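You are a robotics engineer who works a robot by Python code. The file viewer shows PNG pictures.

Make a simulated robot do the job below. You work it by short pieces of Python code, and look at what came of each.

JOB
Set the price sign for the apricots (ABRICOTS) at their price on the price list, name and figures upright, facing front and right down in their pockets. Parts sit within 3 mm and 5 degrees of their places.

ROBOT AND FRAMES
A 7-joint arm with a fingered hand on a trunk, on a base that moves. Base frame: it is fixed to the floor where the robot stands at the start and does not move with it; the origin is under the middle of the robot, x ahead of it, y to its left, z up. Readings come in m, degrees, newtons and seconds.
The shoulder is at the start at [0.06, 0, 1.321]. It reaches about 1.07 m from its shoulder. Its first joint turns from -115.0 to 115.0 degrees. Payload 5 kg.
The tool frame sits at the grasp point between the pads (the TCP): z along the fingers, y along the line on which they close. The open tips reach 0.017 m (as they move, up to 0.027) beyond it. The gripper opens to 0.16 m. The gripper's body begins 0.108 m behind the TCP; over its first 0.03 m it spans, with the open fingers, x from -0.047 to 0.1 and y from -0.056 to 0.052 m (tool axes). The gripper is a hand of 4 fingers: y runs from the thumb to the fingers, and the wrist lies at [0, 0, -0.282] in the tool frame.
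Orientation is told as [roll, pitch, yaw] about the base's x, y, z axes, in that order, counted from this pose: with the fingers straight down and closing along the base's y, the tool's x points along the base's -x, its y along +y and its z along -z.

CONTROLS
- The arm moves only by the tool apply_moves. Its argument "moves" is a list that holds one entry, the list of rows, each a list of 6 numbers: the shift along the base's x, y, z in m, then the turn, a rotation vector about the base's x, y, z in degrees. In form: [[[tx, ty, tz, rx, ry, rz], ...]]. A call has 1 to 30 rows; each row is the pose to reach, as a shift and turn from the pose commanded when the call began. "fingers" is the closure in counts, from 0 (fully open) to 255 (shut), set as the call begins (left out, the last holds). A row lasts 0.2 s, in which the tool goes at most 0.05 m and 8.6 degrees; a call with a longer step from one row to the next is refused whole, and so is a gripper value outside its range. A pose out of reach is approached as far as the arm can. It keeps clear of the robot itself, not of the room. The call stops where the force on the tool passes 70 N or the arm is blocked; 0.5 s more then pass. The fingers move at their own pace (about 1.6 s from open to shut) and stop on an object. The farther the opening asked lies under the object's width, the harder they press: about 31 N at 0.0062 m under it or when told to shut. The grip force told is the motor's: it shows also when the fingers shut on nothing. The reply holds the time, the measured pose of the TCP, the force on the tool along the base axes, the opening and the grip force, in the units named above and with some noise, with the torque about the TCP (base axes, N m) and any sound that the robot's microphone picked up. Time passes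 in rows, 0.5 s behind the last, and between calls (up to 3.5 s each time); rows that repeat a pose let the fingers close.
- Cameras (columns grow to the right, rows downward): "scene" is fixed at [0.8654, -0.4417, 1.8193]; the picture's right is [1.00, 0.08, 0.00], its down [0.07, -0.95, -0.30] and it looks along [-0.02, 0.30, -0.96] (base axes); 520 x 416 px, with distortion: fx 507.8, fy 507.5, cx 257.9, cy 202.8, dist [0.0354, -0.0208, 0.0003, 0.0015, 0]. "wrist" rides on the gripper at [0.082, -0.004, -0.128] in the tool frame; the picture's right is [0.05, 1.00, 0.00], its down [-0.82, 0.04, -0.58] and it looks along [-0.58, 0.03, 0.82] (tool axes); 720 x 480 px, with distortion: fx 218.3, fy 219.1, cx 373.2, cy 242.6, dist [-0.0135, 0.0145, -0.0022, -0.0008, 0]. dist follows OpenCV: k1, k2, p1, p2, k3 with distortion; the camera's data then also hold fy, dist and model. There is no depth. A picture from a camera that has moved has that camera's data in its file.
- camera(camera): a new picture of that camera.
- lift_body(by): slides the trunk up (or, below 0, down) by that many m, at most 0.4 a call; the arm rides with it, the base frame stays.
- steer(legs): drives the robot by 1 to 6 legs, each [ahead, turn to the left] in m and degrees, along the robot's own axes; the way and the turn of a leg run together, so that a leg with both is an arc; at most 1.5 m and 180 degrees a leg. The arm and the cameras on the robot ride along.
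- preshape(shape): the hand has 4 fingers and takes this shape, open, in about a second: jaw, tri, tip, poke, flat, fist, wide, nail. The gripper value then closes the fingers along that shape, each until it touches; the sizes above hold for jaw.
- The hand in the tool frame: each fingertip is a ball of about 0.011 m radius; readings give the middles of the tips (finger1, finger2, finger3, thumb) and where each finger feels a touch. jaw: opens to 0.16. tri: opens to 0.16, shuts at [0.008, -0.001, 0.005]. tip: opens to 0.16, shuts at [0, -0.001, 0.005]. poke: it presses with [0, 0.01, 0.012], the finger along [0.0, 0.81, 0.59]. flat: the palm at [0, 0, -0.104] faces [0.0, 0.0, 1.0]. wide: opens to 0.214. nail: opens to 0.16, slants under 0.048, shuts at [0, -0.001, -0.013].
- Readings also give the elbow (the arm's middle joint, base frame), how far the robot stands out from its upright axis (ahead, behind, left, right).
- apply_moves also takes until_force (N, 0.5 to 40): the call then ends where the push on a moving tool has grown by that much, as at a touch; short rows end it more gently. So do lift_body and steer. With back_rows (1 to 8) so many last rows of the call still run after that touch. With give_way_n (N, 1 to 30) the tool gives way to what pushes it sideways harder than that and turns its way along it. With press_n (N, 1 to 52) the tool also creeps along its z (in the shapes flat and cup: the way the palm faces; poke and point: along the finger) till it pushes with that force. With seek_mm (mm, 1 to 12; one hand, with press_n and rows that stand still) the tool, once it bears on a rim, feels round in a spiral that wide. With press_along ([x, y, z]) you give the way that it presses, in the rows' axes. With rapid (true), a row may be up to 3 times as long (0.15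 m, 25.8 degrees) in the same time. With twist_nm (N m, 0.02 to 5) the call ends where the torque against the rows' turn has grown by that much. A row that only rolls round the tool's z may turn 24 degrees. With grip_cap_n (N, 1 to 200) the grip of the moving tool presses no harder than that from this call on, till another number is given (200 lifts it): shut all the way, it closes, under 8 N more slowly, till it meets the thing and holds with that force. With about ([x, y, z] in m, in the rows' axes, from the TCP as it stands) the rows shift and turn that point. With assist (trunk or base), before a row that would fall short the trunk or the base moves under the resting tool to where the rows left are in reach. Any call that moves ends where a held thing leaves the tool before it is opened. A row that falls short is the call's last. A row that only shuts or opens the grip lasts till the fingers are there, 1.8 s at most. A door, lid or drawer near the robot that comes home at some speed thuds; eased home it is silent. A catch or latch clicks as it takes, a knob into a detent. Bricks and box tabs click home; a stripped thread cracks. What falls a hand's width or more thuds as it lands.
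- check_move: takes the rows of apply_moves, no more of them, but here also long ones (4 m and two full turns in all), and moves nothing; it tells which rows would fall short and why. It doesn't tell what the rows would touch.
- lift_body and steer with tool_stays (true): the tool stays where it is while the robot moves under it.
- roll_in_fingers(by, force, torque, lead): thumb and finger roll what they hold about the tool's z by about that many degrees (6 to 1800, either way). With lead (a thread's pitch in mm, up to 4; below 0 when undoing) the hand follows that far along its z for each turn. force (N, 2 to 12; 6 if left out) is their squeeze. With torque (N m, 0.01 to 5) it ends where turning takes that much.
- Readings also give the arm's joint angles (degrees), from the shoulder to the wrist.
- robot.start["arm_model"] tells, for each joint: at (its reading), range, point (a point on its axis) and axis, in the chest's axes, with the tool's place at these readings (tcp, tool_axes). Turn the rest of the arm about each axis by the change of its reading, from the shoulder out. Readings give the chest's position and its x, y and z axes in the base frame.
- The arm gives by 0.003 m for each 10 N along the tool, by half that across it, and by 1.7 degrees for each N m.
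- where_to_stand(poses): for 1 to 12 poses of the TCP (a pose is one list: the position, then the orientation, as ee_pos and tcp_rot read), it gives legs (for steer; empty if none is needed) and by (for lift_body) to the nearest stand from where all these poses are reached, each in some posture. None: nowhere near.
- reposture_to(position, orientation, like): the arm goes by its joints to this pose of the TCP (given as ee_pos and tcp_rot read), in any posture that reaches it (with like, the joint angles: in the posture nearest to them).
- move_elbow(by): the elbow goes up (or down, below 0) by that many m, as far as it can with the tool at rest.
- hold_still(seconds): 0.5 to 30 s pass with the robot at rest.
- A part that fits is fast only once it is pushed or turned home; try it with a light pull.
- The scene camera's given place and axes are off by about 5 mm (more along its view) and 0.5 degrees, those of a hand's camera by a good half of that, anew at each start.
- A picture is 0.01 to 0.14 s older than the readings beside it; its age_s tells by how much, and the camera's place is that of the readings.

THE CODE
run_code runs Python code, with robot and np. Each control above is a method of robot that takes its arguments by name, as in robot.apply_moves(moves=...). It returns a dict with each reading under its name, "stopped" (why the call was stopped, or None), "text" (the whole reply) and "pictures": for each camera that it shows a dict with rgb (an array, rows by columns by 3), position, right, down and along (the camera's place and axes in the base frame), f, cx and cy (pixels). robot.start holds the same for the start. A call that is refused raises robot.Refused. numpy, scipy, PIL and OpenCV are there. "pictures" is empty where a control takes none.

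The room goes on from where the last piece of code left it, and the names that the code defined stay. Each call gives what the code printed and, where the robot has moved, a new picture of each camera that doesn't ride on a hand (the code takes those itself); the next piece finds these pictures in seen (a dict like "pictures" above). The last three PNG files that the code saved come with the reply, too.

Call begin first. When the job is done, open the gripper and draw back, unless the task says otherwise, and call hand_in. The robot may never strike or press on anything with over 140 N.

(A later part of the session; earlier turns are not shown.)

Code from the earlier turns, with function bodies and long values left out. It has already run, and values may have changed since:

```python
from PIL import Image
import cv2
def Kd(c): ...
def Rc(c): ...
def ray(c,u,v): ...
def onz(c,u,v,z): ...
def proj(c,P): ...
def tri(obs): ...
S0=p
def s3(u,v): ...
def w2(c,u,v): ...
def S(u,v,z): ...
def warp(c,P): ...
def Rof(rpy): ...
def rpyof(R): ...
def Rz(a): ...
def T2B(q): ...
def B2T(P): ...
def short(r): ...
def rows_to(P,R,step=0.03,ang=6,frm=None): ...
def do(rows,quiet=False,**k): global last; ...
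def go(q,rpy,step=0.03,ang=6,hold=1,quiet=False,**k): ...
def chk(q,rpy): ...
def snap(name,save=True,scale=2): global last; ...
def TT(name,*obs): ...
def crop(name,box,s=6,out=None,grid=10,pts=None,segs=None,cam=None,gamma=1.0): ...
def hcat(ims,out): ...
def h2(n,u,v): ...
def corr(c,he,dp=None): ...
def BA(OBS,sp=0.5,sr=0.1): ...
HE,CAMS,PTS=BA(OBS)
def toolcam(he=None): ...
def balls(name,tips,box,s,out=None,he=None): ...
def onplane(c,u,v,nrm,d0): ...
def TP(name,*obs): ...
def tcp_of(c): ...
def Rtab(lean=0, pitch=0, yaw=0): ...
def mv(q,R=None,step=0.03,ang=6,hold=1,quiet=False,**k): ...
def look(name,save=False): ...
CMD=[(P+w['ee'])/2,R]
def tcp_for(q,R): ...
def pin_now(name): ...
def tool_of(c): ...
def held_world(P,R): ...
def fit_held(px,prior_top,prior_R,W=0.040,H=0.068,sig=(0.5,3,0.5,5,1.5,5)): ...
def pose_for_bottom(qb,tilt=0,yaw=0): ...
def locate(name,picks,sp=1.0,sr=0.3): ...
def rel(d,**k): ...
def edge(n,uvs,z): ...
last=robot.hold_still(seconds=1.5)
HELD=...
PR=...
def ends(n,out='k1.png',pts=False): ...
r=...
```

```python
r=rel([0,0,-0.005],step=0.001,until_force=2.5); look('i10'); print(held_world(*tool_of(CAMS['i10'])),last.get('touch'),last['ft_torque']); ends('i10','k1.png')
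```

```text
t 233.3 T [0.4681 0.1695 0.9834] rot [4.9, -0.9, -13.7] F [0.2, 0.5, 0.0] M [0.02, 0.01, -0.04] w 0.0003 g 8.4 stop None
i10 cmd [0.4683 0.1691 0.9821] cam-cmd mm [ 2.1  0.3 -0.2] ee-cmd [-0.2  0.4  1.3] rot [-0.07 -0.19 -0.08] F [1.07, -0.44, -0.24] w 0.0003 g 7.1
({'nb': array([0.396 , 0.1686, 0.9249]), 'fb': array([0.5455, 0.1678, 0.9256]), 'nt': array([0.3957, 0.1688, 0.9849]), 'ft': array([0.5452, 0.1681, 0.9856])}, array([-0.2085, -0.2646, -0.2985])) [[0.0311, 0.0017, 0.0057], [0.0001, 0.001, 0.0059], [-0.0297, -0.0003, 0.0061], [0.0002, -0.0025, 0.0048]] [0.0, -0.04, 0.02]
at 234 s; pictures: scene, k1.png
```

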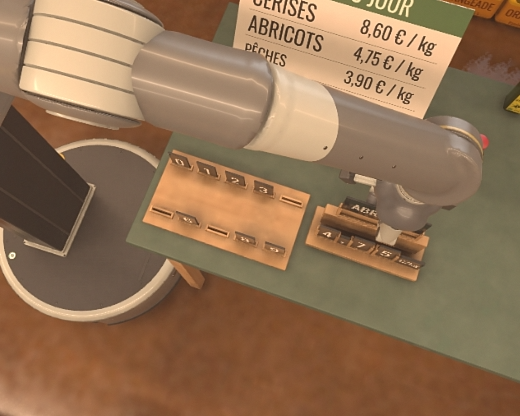

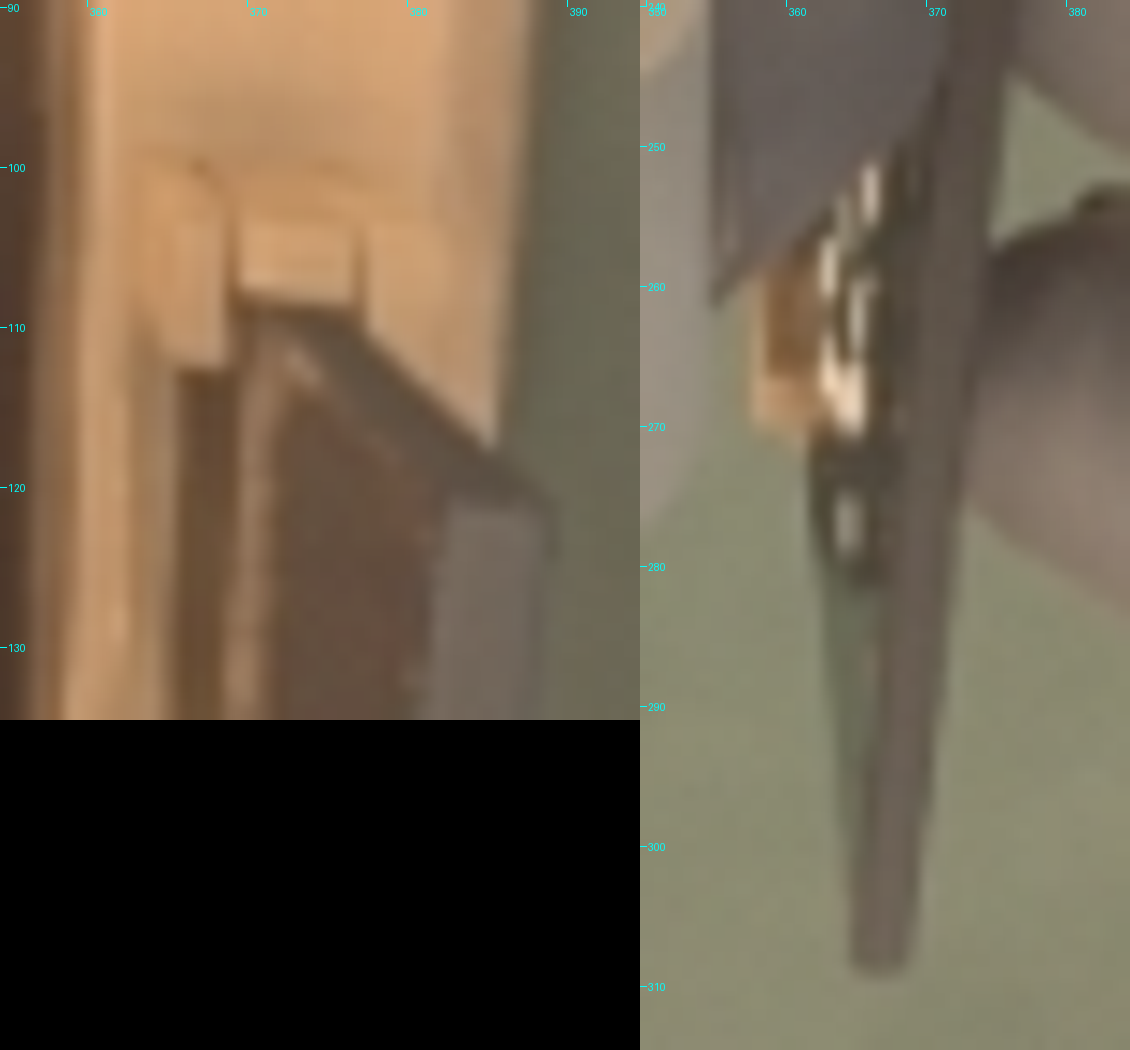

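```python
rel([0.0005,0,0]); r=rel([0,0,-0.015],step=0.002,until_force=3); look('i11'); print(held_world(*tool_of(CAMS['i11'])))
if not r['stopped']:
    r=rel([0,0,-0.018],step=0.002,until_force=3); look('i12'); print(held_world(*tool_of(CAMS['i12'])),last.get('touch'))
    crop('i12',(320,90,440,330),5,'k1.png',gamma=.8)
else: ends('i11')
```

```text
t 234.6 T [0.4683 0.1696 0.9835] rot [4.9, -0.9, -13.7] F [0.7, -0.5, -1.2] M [0.04, -0.01, 0.02] w 0.0003 g 7.8 stop None
t 236.6 T [0.4701 0.1694 0.9677] rot [4.9, -0.9, -13.7] F [0.6, 0.7, 0.0] M [-0.02, 0.02, 0.01] w 0.0001 g 7.8 stop None
i11 cmd [0.4688 0.1691 0.9671] cam-cmd mm [ 1.6  0.2 -0. ] ee-cmd [1.2 0.3 0.6] rot [-0.08  0.06 -0.04] F [-0.06, -0.03, -0.03] w 0.0001 g 7.7
({'nb': array([0.3957, 0.1684, 0.9103]), 'fb': array([0.5452, 0.1677, 0.9104]), 'nt': array([0.3957, 0.1686, 0.9703]), 'ft': array([0.5452, 0.168 , 0.9704])}, array([-0.2248, -0.0092, -0.2514]))
t 239.5 T [0.4684 0.1693 0.9503] rot [4.9, -0.9, -13.7] F [-0.8, -0.7, 1.8] M [0.02, 0.05, 0.04] w 0.0002 g 7.6 stop None
i12 cmd [0.4688 0.1691 0.9491] cam-cmd mm [ 1.  -0.4 -0.2] ee-cmd [-0.4  0.2  1.2] rot [ 0.04 -0.05 -0.03] F [-0.66, -0.34, 1.33] w 0.0002 g 7.5
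({'nb': array([0.3952, 0.168 , 0.892 ]), 'fb': array([0.5447, 0.1673, 0.8923]), 'nt': array([0.3951, 0.1681, 0.952 ]), 'ft': array([0.5446, 0.1674, 0.9523])}, array([-0.1039, -0.1247, -0.2439])) [[0.0308, 0.0025, 0.0057], [0.0, 0.001, 0.0055], [-0.0311, 0.0007, 0.006], [0.0003, -0.0031, 0.0049]]
at 240 s; pictures: scene, k1.png
```

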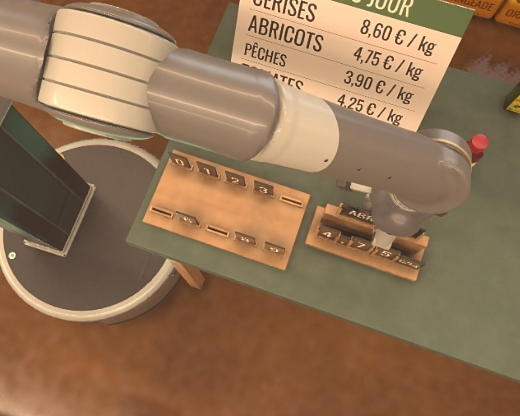

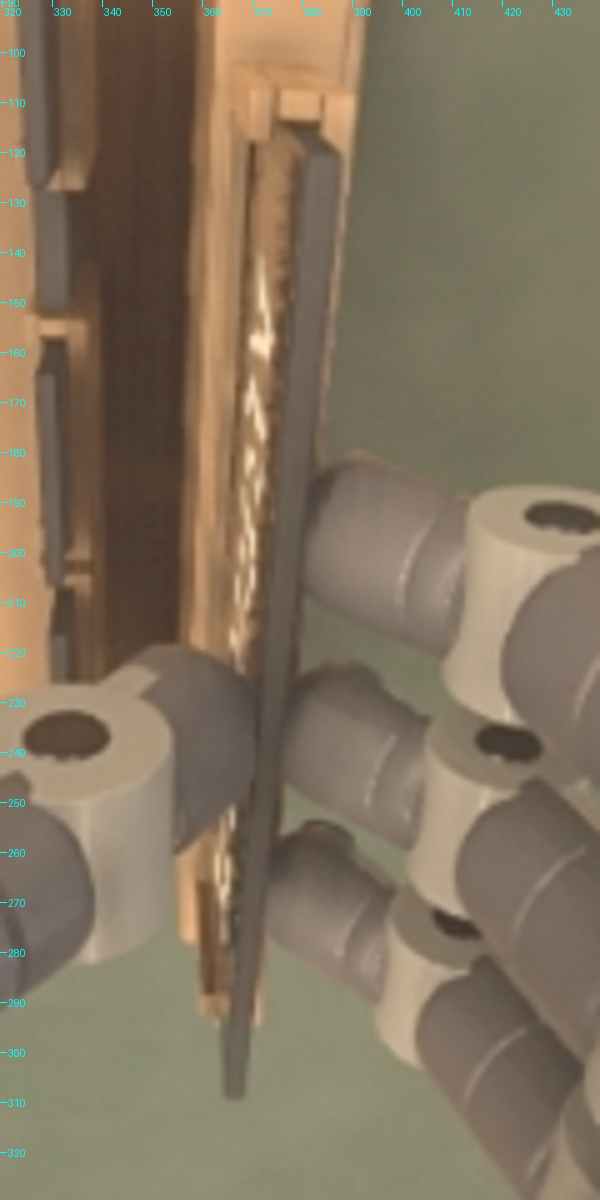

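```python
do([[0]*6]*4,fingers=225); look('j0'); 
rel([0,0,0.04],step=0.008); look('j1')
mv([0.47,0.12,1.0],Rtab(0),fingers=0,grip_cap_n=200)
mv([0.47,0.04,0.97],Rtab(0)); look('j2')
mv([0.47,0.02,0.93],Rtab(0,0,58)); look('j3',True); print(last['joint angles'])
hcat([crop('i12',(355,95,400,140),12,gamma=.8),crop('j0',(355,95,400,140),12,gamma=.8)],'k1.png')
crop('j2',(420,30,660,300),5,'k2.png',gamma=.8)
```

```text
t 241.8 T [0.4688 0.17   0.9494] rot [4.9, -0.9, -13.7] F [0.0, 0.1, 0.5] M [-0.01, -0.07, 0.03] w 0.0174 g 0.0 stop None
j0 cmd [0.4688 0.1691 0.9491] cam-cmd mm [ 0.8 -0.1  0.5] ee-cmd [0.  0.9 0.3] rot [-0.04 -0.02 -0.09] F [0.31, 0.42, -0.52] w 0.0174 g 0.1
t 244.0 T [0.4691 0.1692 0.9891] rot [4.9, -0.9, -13.7] F [0.1, 1.0, 1.1] M [-0.04, 0.02, 0.0] w 0.0174 g 0.1 stop None
j1 cmd [0.4688 0.1691 0.9891] cam-cmd mm [1.5 0.8 1.5] ee-cmd [0.3 0.1 0.1] rot [-0.08 -0.01 -0.05] F [0.45, 0.2, 0.17] w 0.0174 g 0.0
t 245.6 T [0.4682 0.1218 1.0019] rot [0.3, 0.0, -14.6] F [0.7, -0.3, 0.5] M [0.0, 0.01, -0.01] w 0.1271 g 0.0 stop None
t 247.0 T [0.4655 0.0424 0.9699] rot [0.3, 0.0, -14.6] F [0.0, -0.6, 1.0] M [0.0, 0.0, -0.03] w 0.159 g 0.1 stop None
j2 cmd [0.47 0.04 0.97] cam-cmd mm [-1.1  1.3  1. ] ee-cmd [-4.2  2.4 -0.2] rot [ 0.1  -0.05 -0.07] F [-0.24, 0.11, 0.22] w 0.159 g 0.0
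t 249.8 T [0.4711 0.0206 0.9309] rot [0.2, -0.1, 43.7] F [-0.4, 0.3, -0.1] M [-0.01, 0.02, 0.05] w 0.159 g 0.0 stop None
j3 cmd [0.47 0.02 0.93] cam-cmd mm [ 1.4  1.6 -0. ] ee-cmd [1.  0.8 0.9] rot [0.14 0.19 0.1 ] F [0.05, 0.17, -0.08] w 0.159 g 0.1
[21.0, 70.8, 28.9, 60.5, -51.1, 65.9, -155.3]
at 250 s; pictures: scene, j3.png, k1.png, k2.png
```

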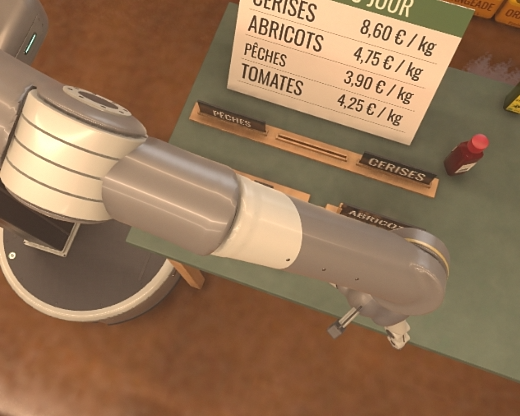

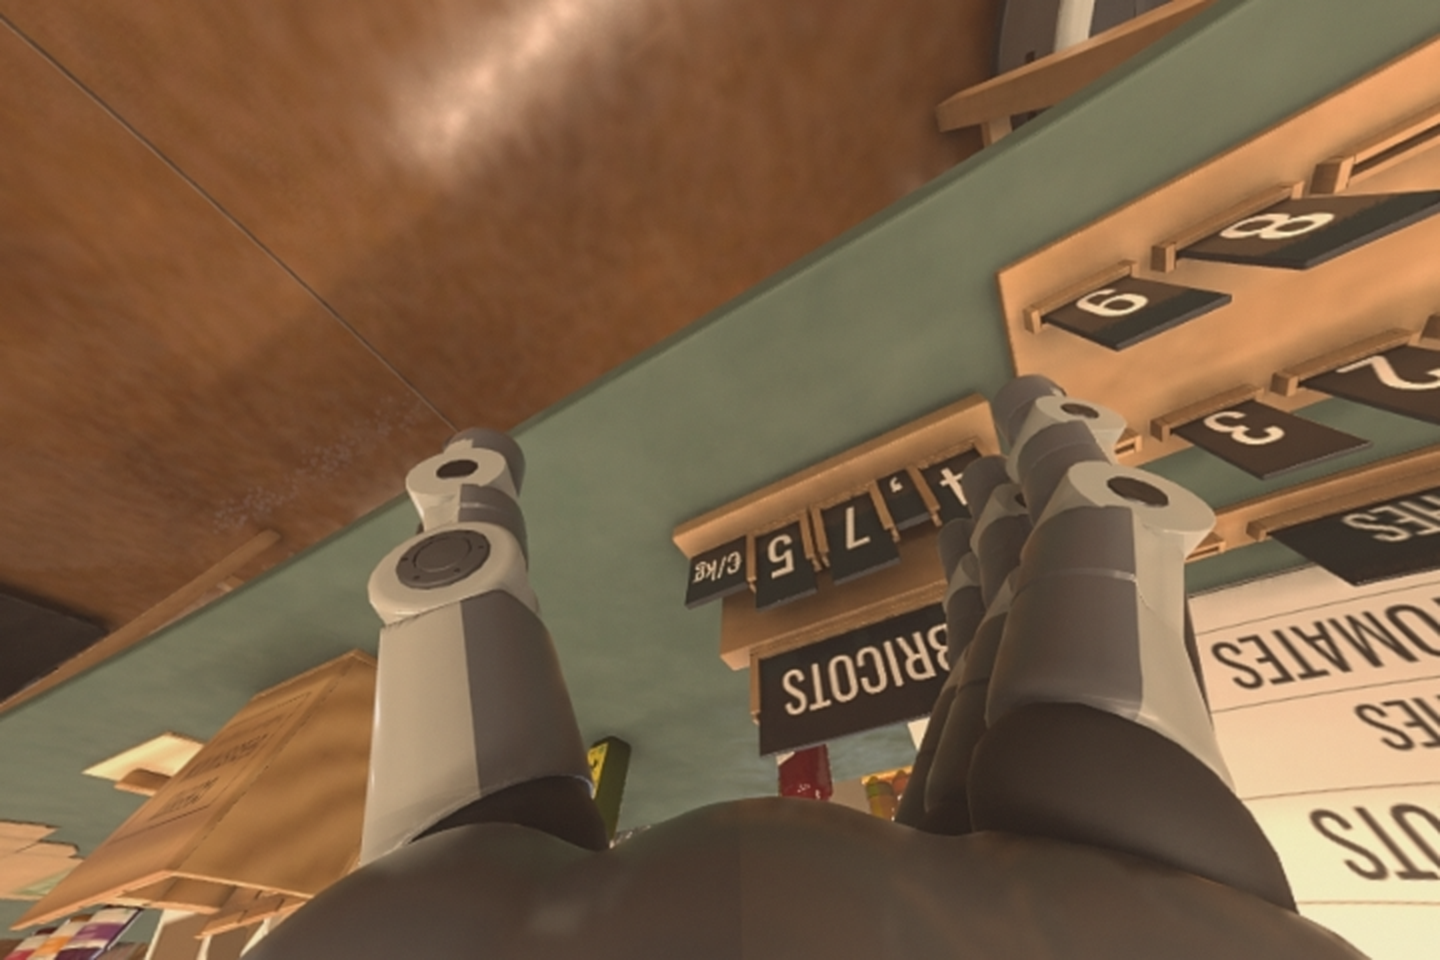

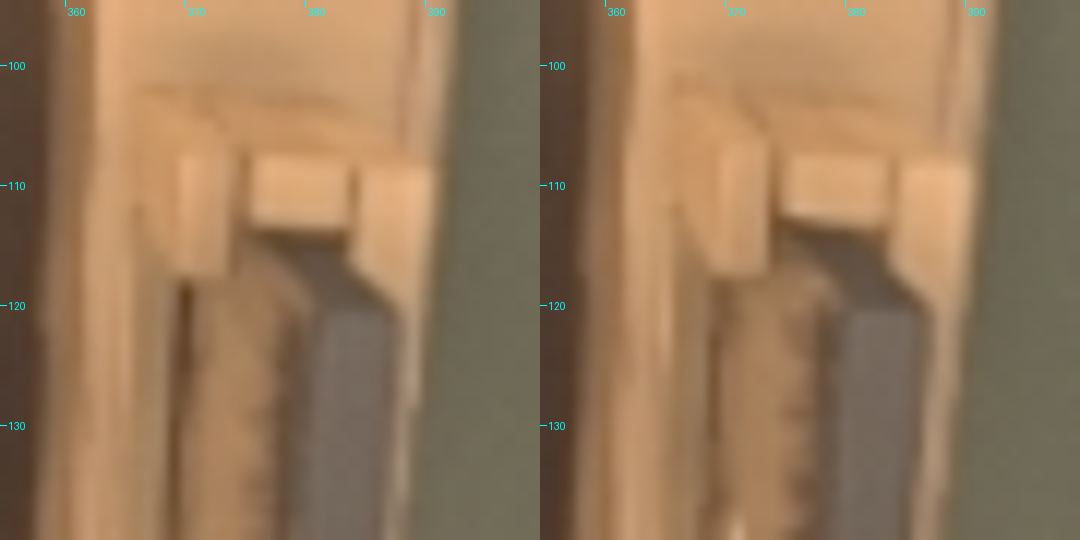

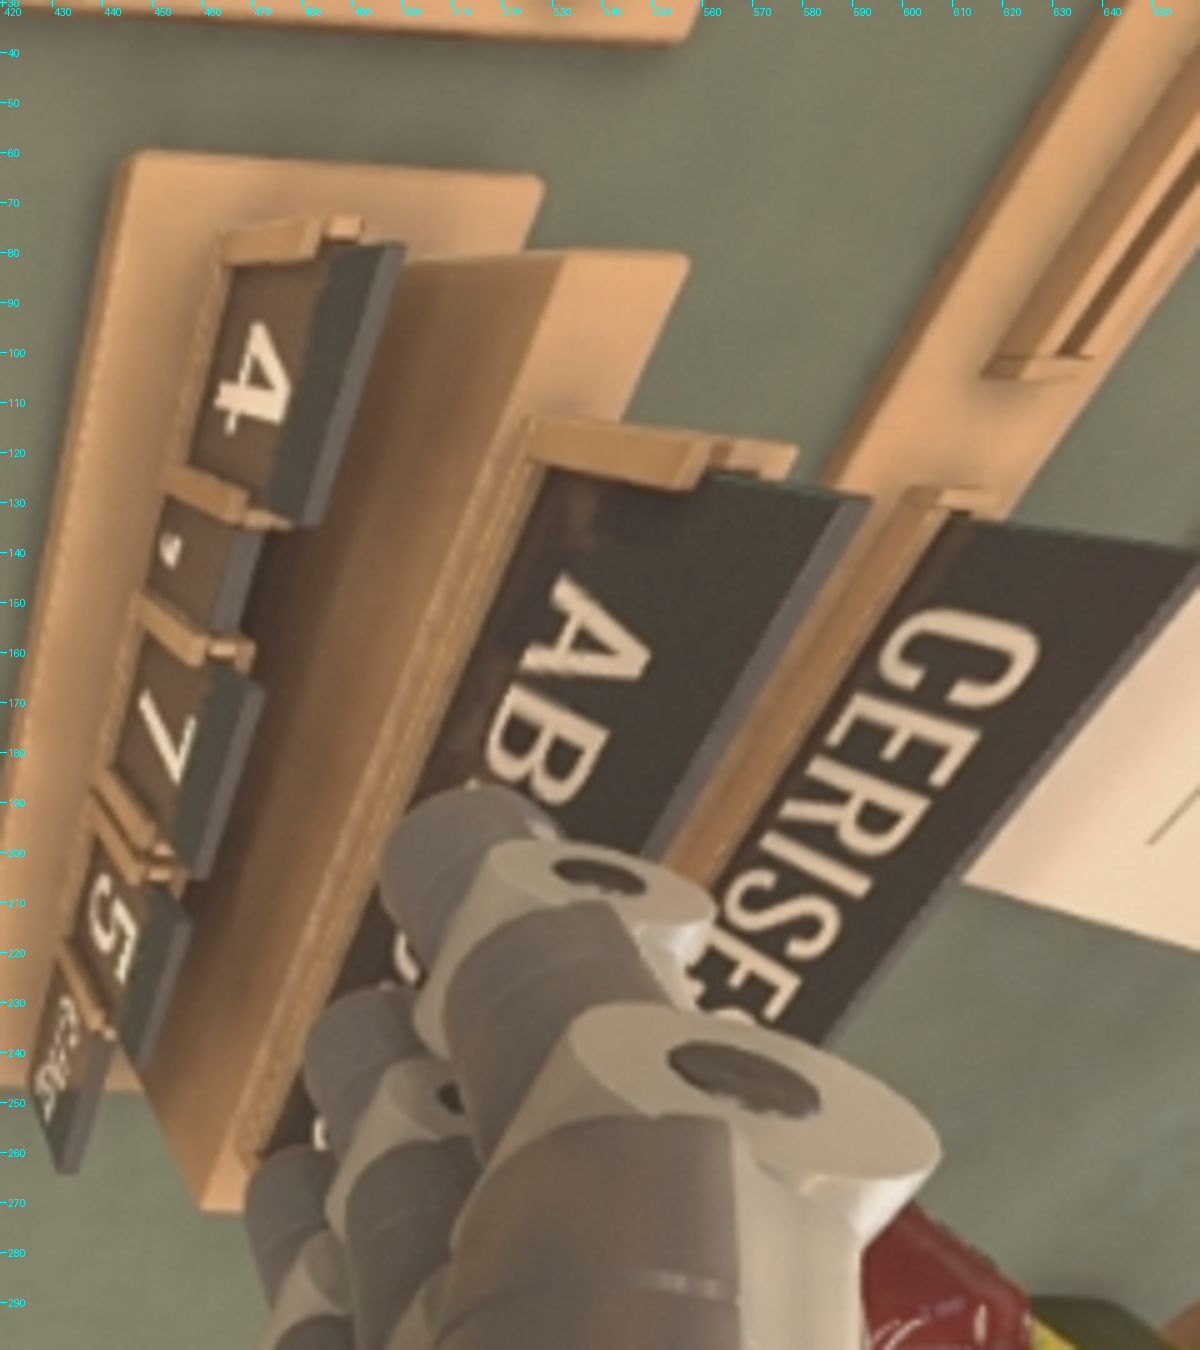

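```python
mv([0.41,0.02,0.93],Rtab(0,0,68)); look('j4'); print(last['joint angles'])
def rect(name,n,e0,e1,z0,z1,s=0.0002,lines=()):
    E,Z=np.meshgrid(np.arange(e0,e1,s),np.arange(z1,z0,-s))
    im=warp(CAMS[name],T2B(np.stack([E,0*E+n,Z],-1))).copy()
    for z in lines:
        y=int(round((z1-z)/s)); im[y,::6]=(0,255,0); im[y,1::6]=(0,255,0); cv2.putText(im,'%.3f'%z,(2,y-2),0,.4,(0,255,255))
    return Image.fromarray(im)
def vcat(ims,out):
    W=max(i.width for i in ims);H=sum(i.height for i in ims); o=Image.new('RGB',(W,H)); y=0
    for i in ims: o.paste(i,(0,y)); y+=i.height
    o.save(out)
vcat([rect('j4',0.1662,0.34,0.60,0.875,0.965,lines=(0.888,0.950)),rect('j4',0.1328,0.34,0.60,0.805,0.895,lines=(0.816,0.884))],'k1.png')
vcat([rect('j3',0.1662,0.34,0.60,0.875,0.965,lines=(0.888,0.950)),rect('j3',0.1328,0.34,0.60,0.805,0.895,lines=(0.816,0.884))],'k2.png')
TP('name top L',('j2',590.5,128.5),('j0',383.0,120.3))
TP('4 top L',('j2',498.7,78.3),h2('i6',664,127))
TP('name top R',h2('j3',761,754),('j0',366.5,309.3))
TP('cer top L',('j2',660.5,139.5),h2('i6',1004,252),h2('c2',809,707))
```

```text
t 251.3 T [0.4097 0.0207 0.9317] rot [0.1, 0.1, 53.1] F [0.8, 0.7, -0.9] M [-0.02, 0.05, 0.0] w 0.1591 g 0.0 stop None
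j4 cmd [0.41 0.02 0.93] cam-cmd mm [ 1.7 -0.4 -0.8] ee-cmd [-0.3  1.2  1.7] rot [-0.01  0.06  0.11] F [-0.03, -0.27, 0.15] w 0.1591 g 0.2
[26.8, 63.7, 31.3, 78.7, -53.6, 56.5, -155.6]
name top L [0.3951 0.1682 0.9522] [[0.1, -0.2], [-0.0, 0.3]]
4 top L [0.3703 0.1349 0.885 ] [[0.1, -0.3], [0.0, 0.3]]
name top R [0.5442 0.1674 0.9516] [[-0.3, 0.7], [-0.1, -0.9]]
cer top L [0.4105 0.3145 0.8703] [[2.7, -0.2], [-1.2, 0.7], [0.2, -0.5]]
at 252 s; pictures: scene, k1.png, k2.png
```

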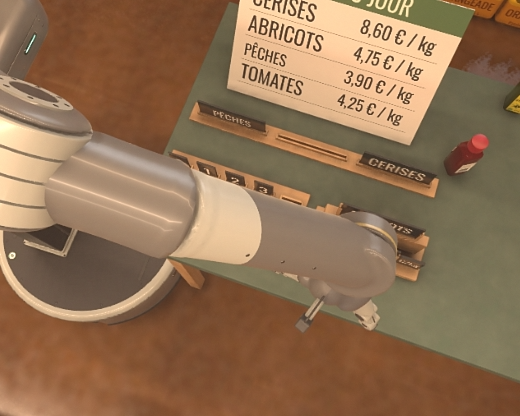

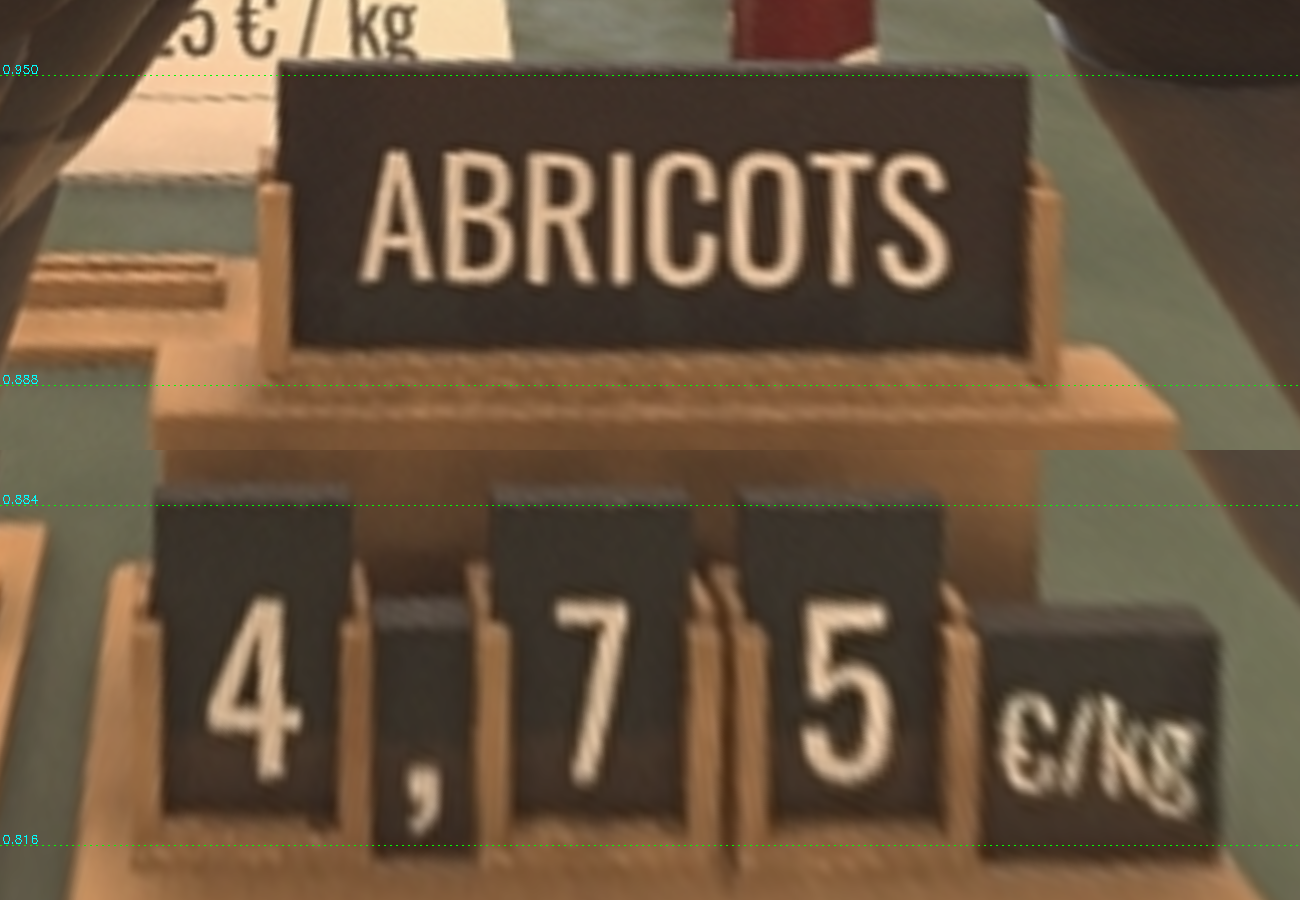

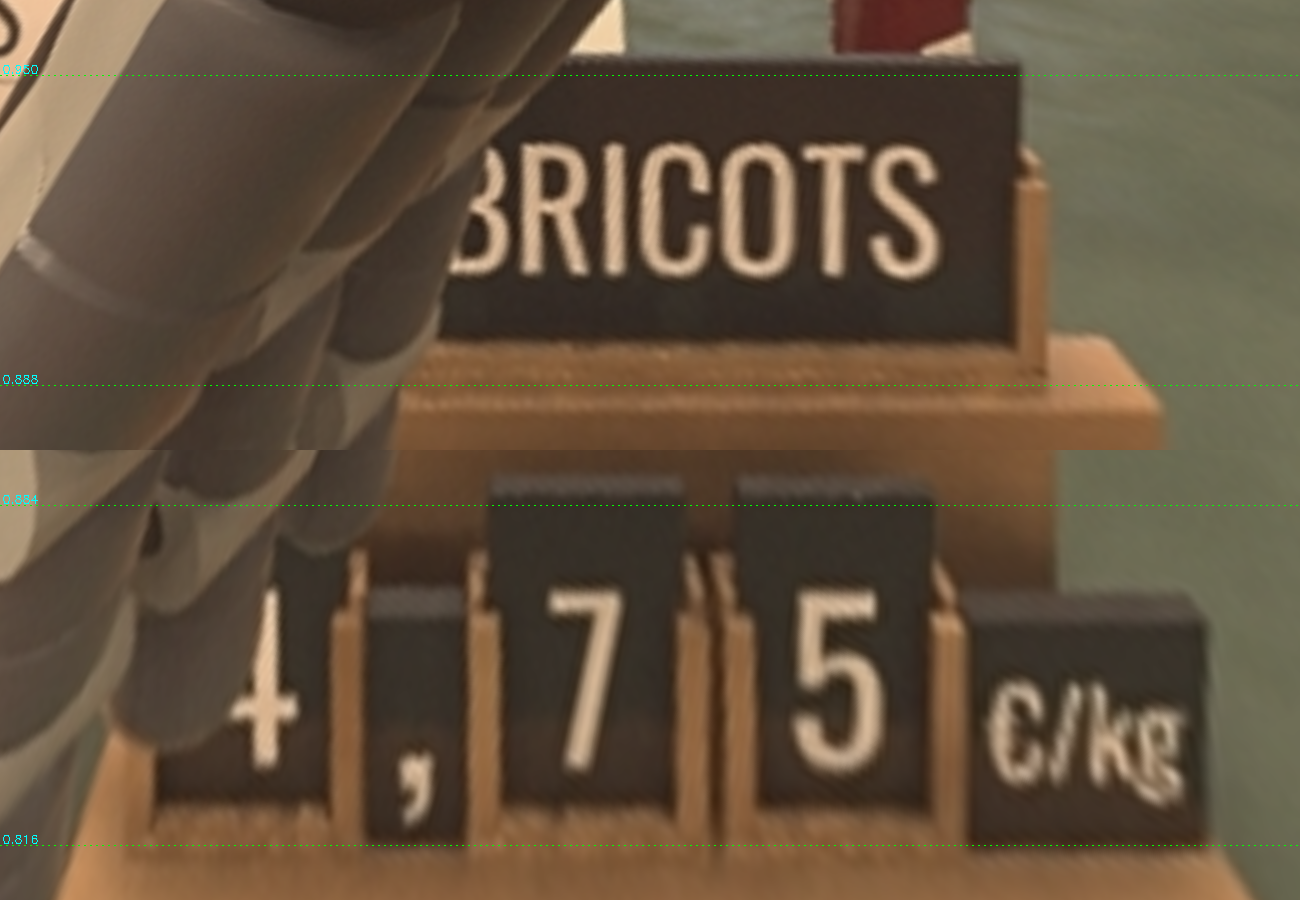

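```python
mv([0.36,-0.04,1.03],Rtab(0),ang=7)
mv([0.10,-0.24,1.06],Rtab(0)); print(last['text'])
sc=robot.camera(camera='scene')['pictures']['scene']
a=Image.fromarray(S0['rgb']).crop((110,0,520,310)).resize((820,620),Image.LANCZOS); b=Image.fromarray(sc['rgb']).crop((110,0,520,310)).resize((820,620),Image.LANCZOS)
hcat([a,b],'k1.png')
df=np.abs(cv2.GaussianBlur(sc['rgb'],(3,3),0).astype(int)-cv2.GaussianBlur(S0['rgb'],(3,3),0).astype(int)).max(-1)
Image.fromarray(np.clip(df*4,0,255).astype('u1')).resize((1040,832)).save('k2.png')
```

```text
t 254.4 T [ 0.3597 -0.04    1.032 ] rot [-0.1, 0.0, -14.7] F [0.7, 0.2, -0.2] M [0.02, -0.02, 0.02] w 0.1591 g 0.1 stop None
t 257.1 T [ 0.101  -0.2369  1.0604] rot [-0.1, -0.1, -14.6] F [0.4, 0.7, 0.1] M [0.02, 0.02, 0.01] w 0.1591 g 0.1 stop None
clock: 257.1
ee_pos: [0.6144, -0.4816, 1.0604]
tcp_rot: [-0.1, -0.1, -14.6]
force: [0.4, 0.7, 0.1]
ft_torque: [0.02, 0.02, 0.01]
width: 0.1591
gripper_force: 0.1
shape: jaw
fingertips: [[0.0299, 0.0908, 0.0054], [0.0005, 0.0899, 0.0056], [-0.0298, 0.0905, 0.0056], [-0.0001, -0.0936, 0.0035]]
joint angles: [67.6, 28.2, 25.6, 119.1, -31.0, 42.5, -128.1]
elbow: [0.4256, -0.2936, 1.6373]
joints allow a turn about the tool's z of: [360.0, -60.0]
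trunk travel left (down, up): [-0.919, 0.071]
robot x, y, heading: [0.3154, -0.0749, -13.0]
stands out: [0.451, 0.302, 0.345, 0.439]
chest position: [0.3155, -0.0724, 1.31]
chest axes: [[0.9738, -0.2273, -0.0005], [0.2273, 0.9738, -0.0002], [0.0005, 0.0001, 1.0]]
at 257 s; pictures: scene, k1.png, k2.png
```

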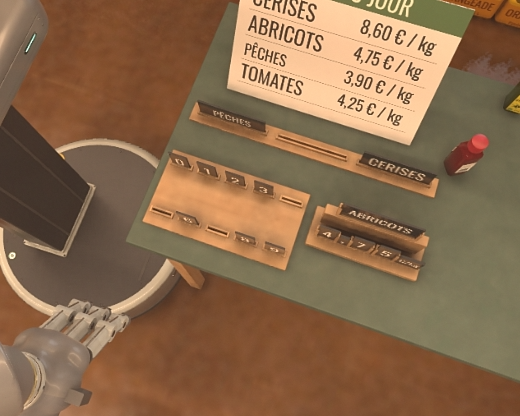

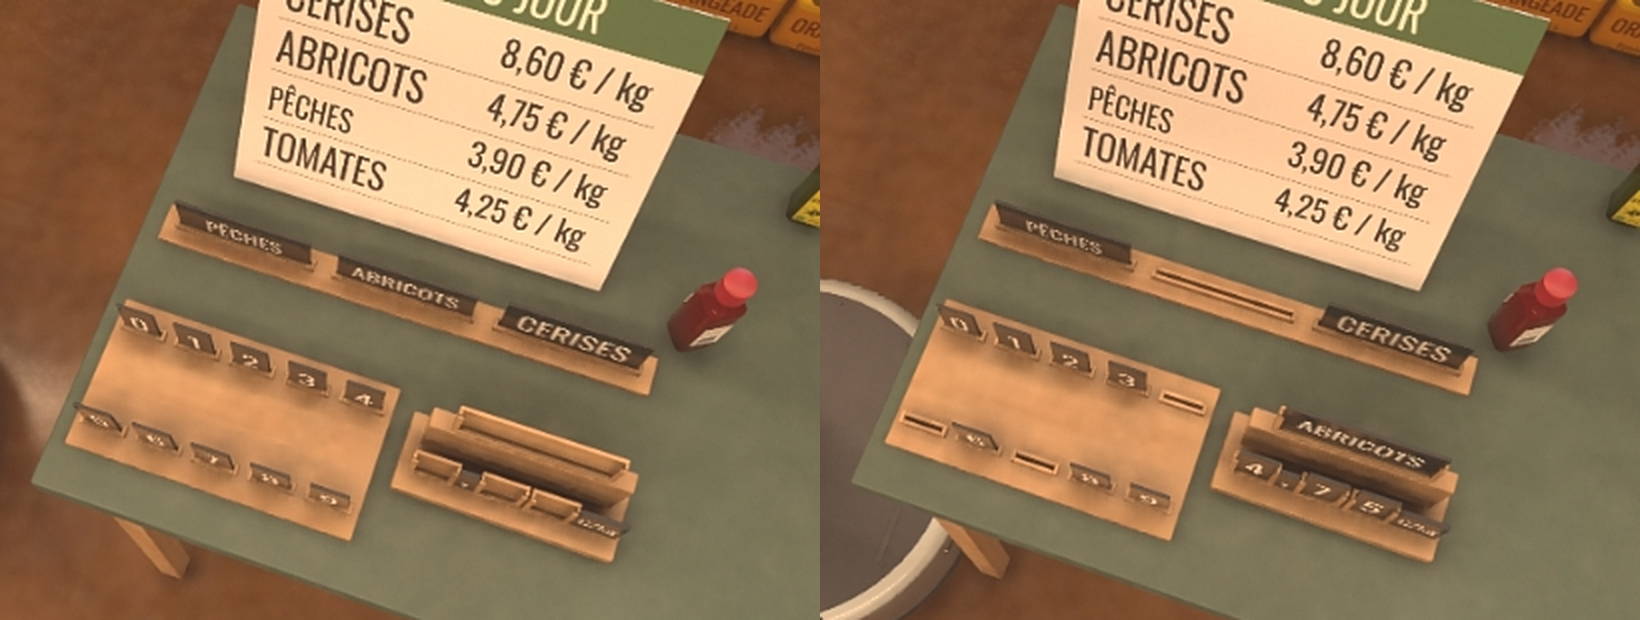

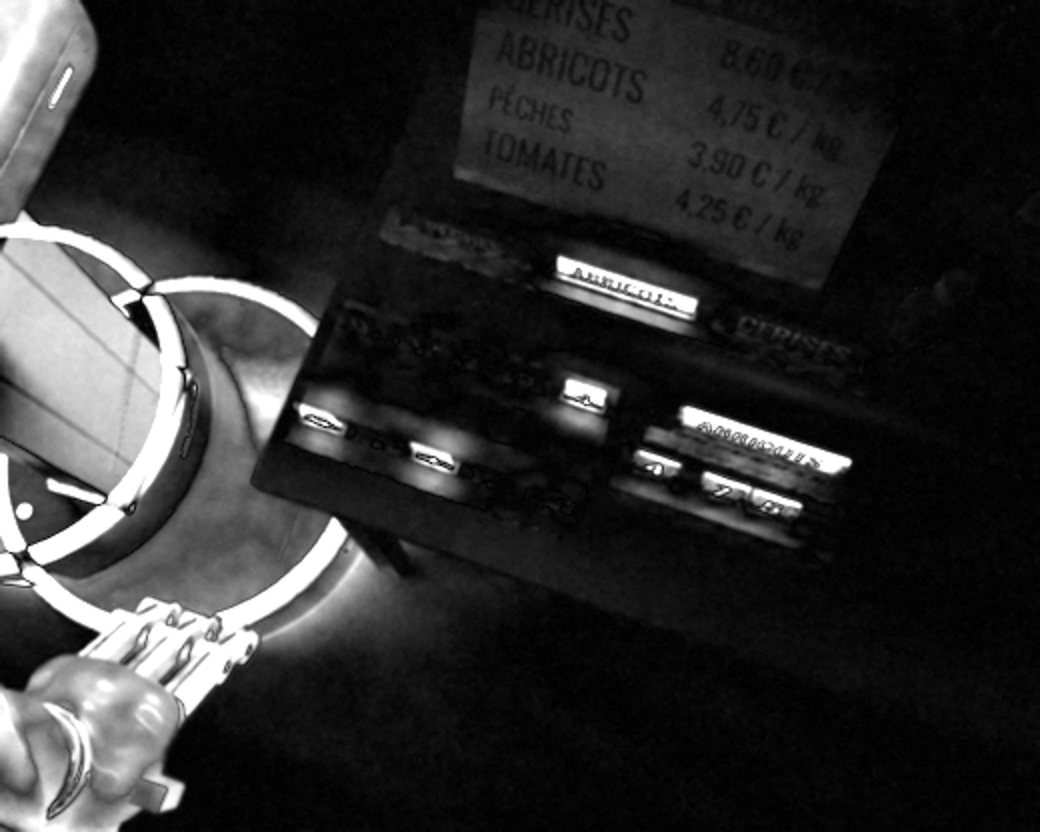

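Request:
hand_in()

```text
Handed in.
```

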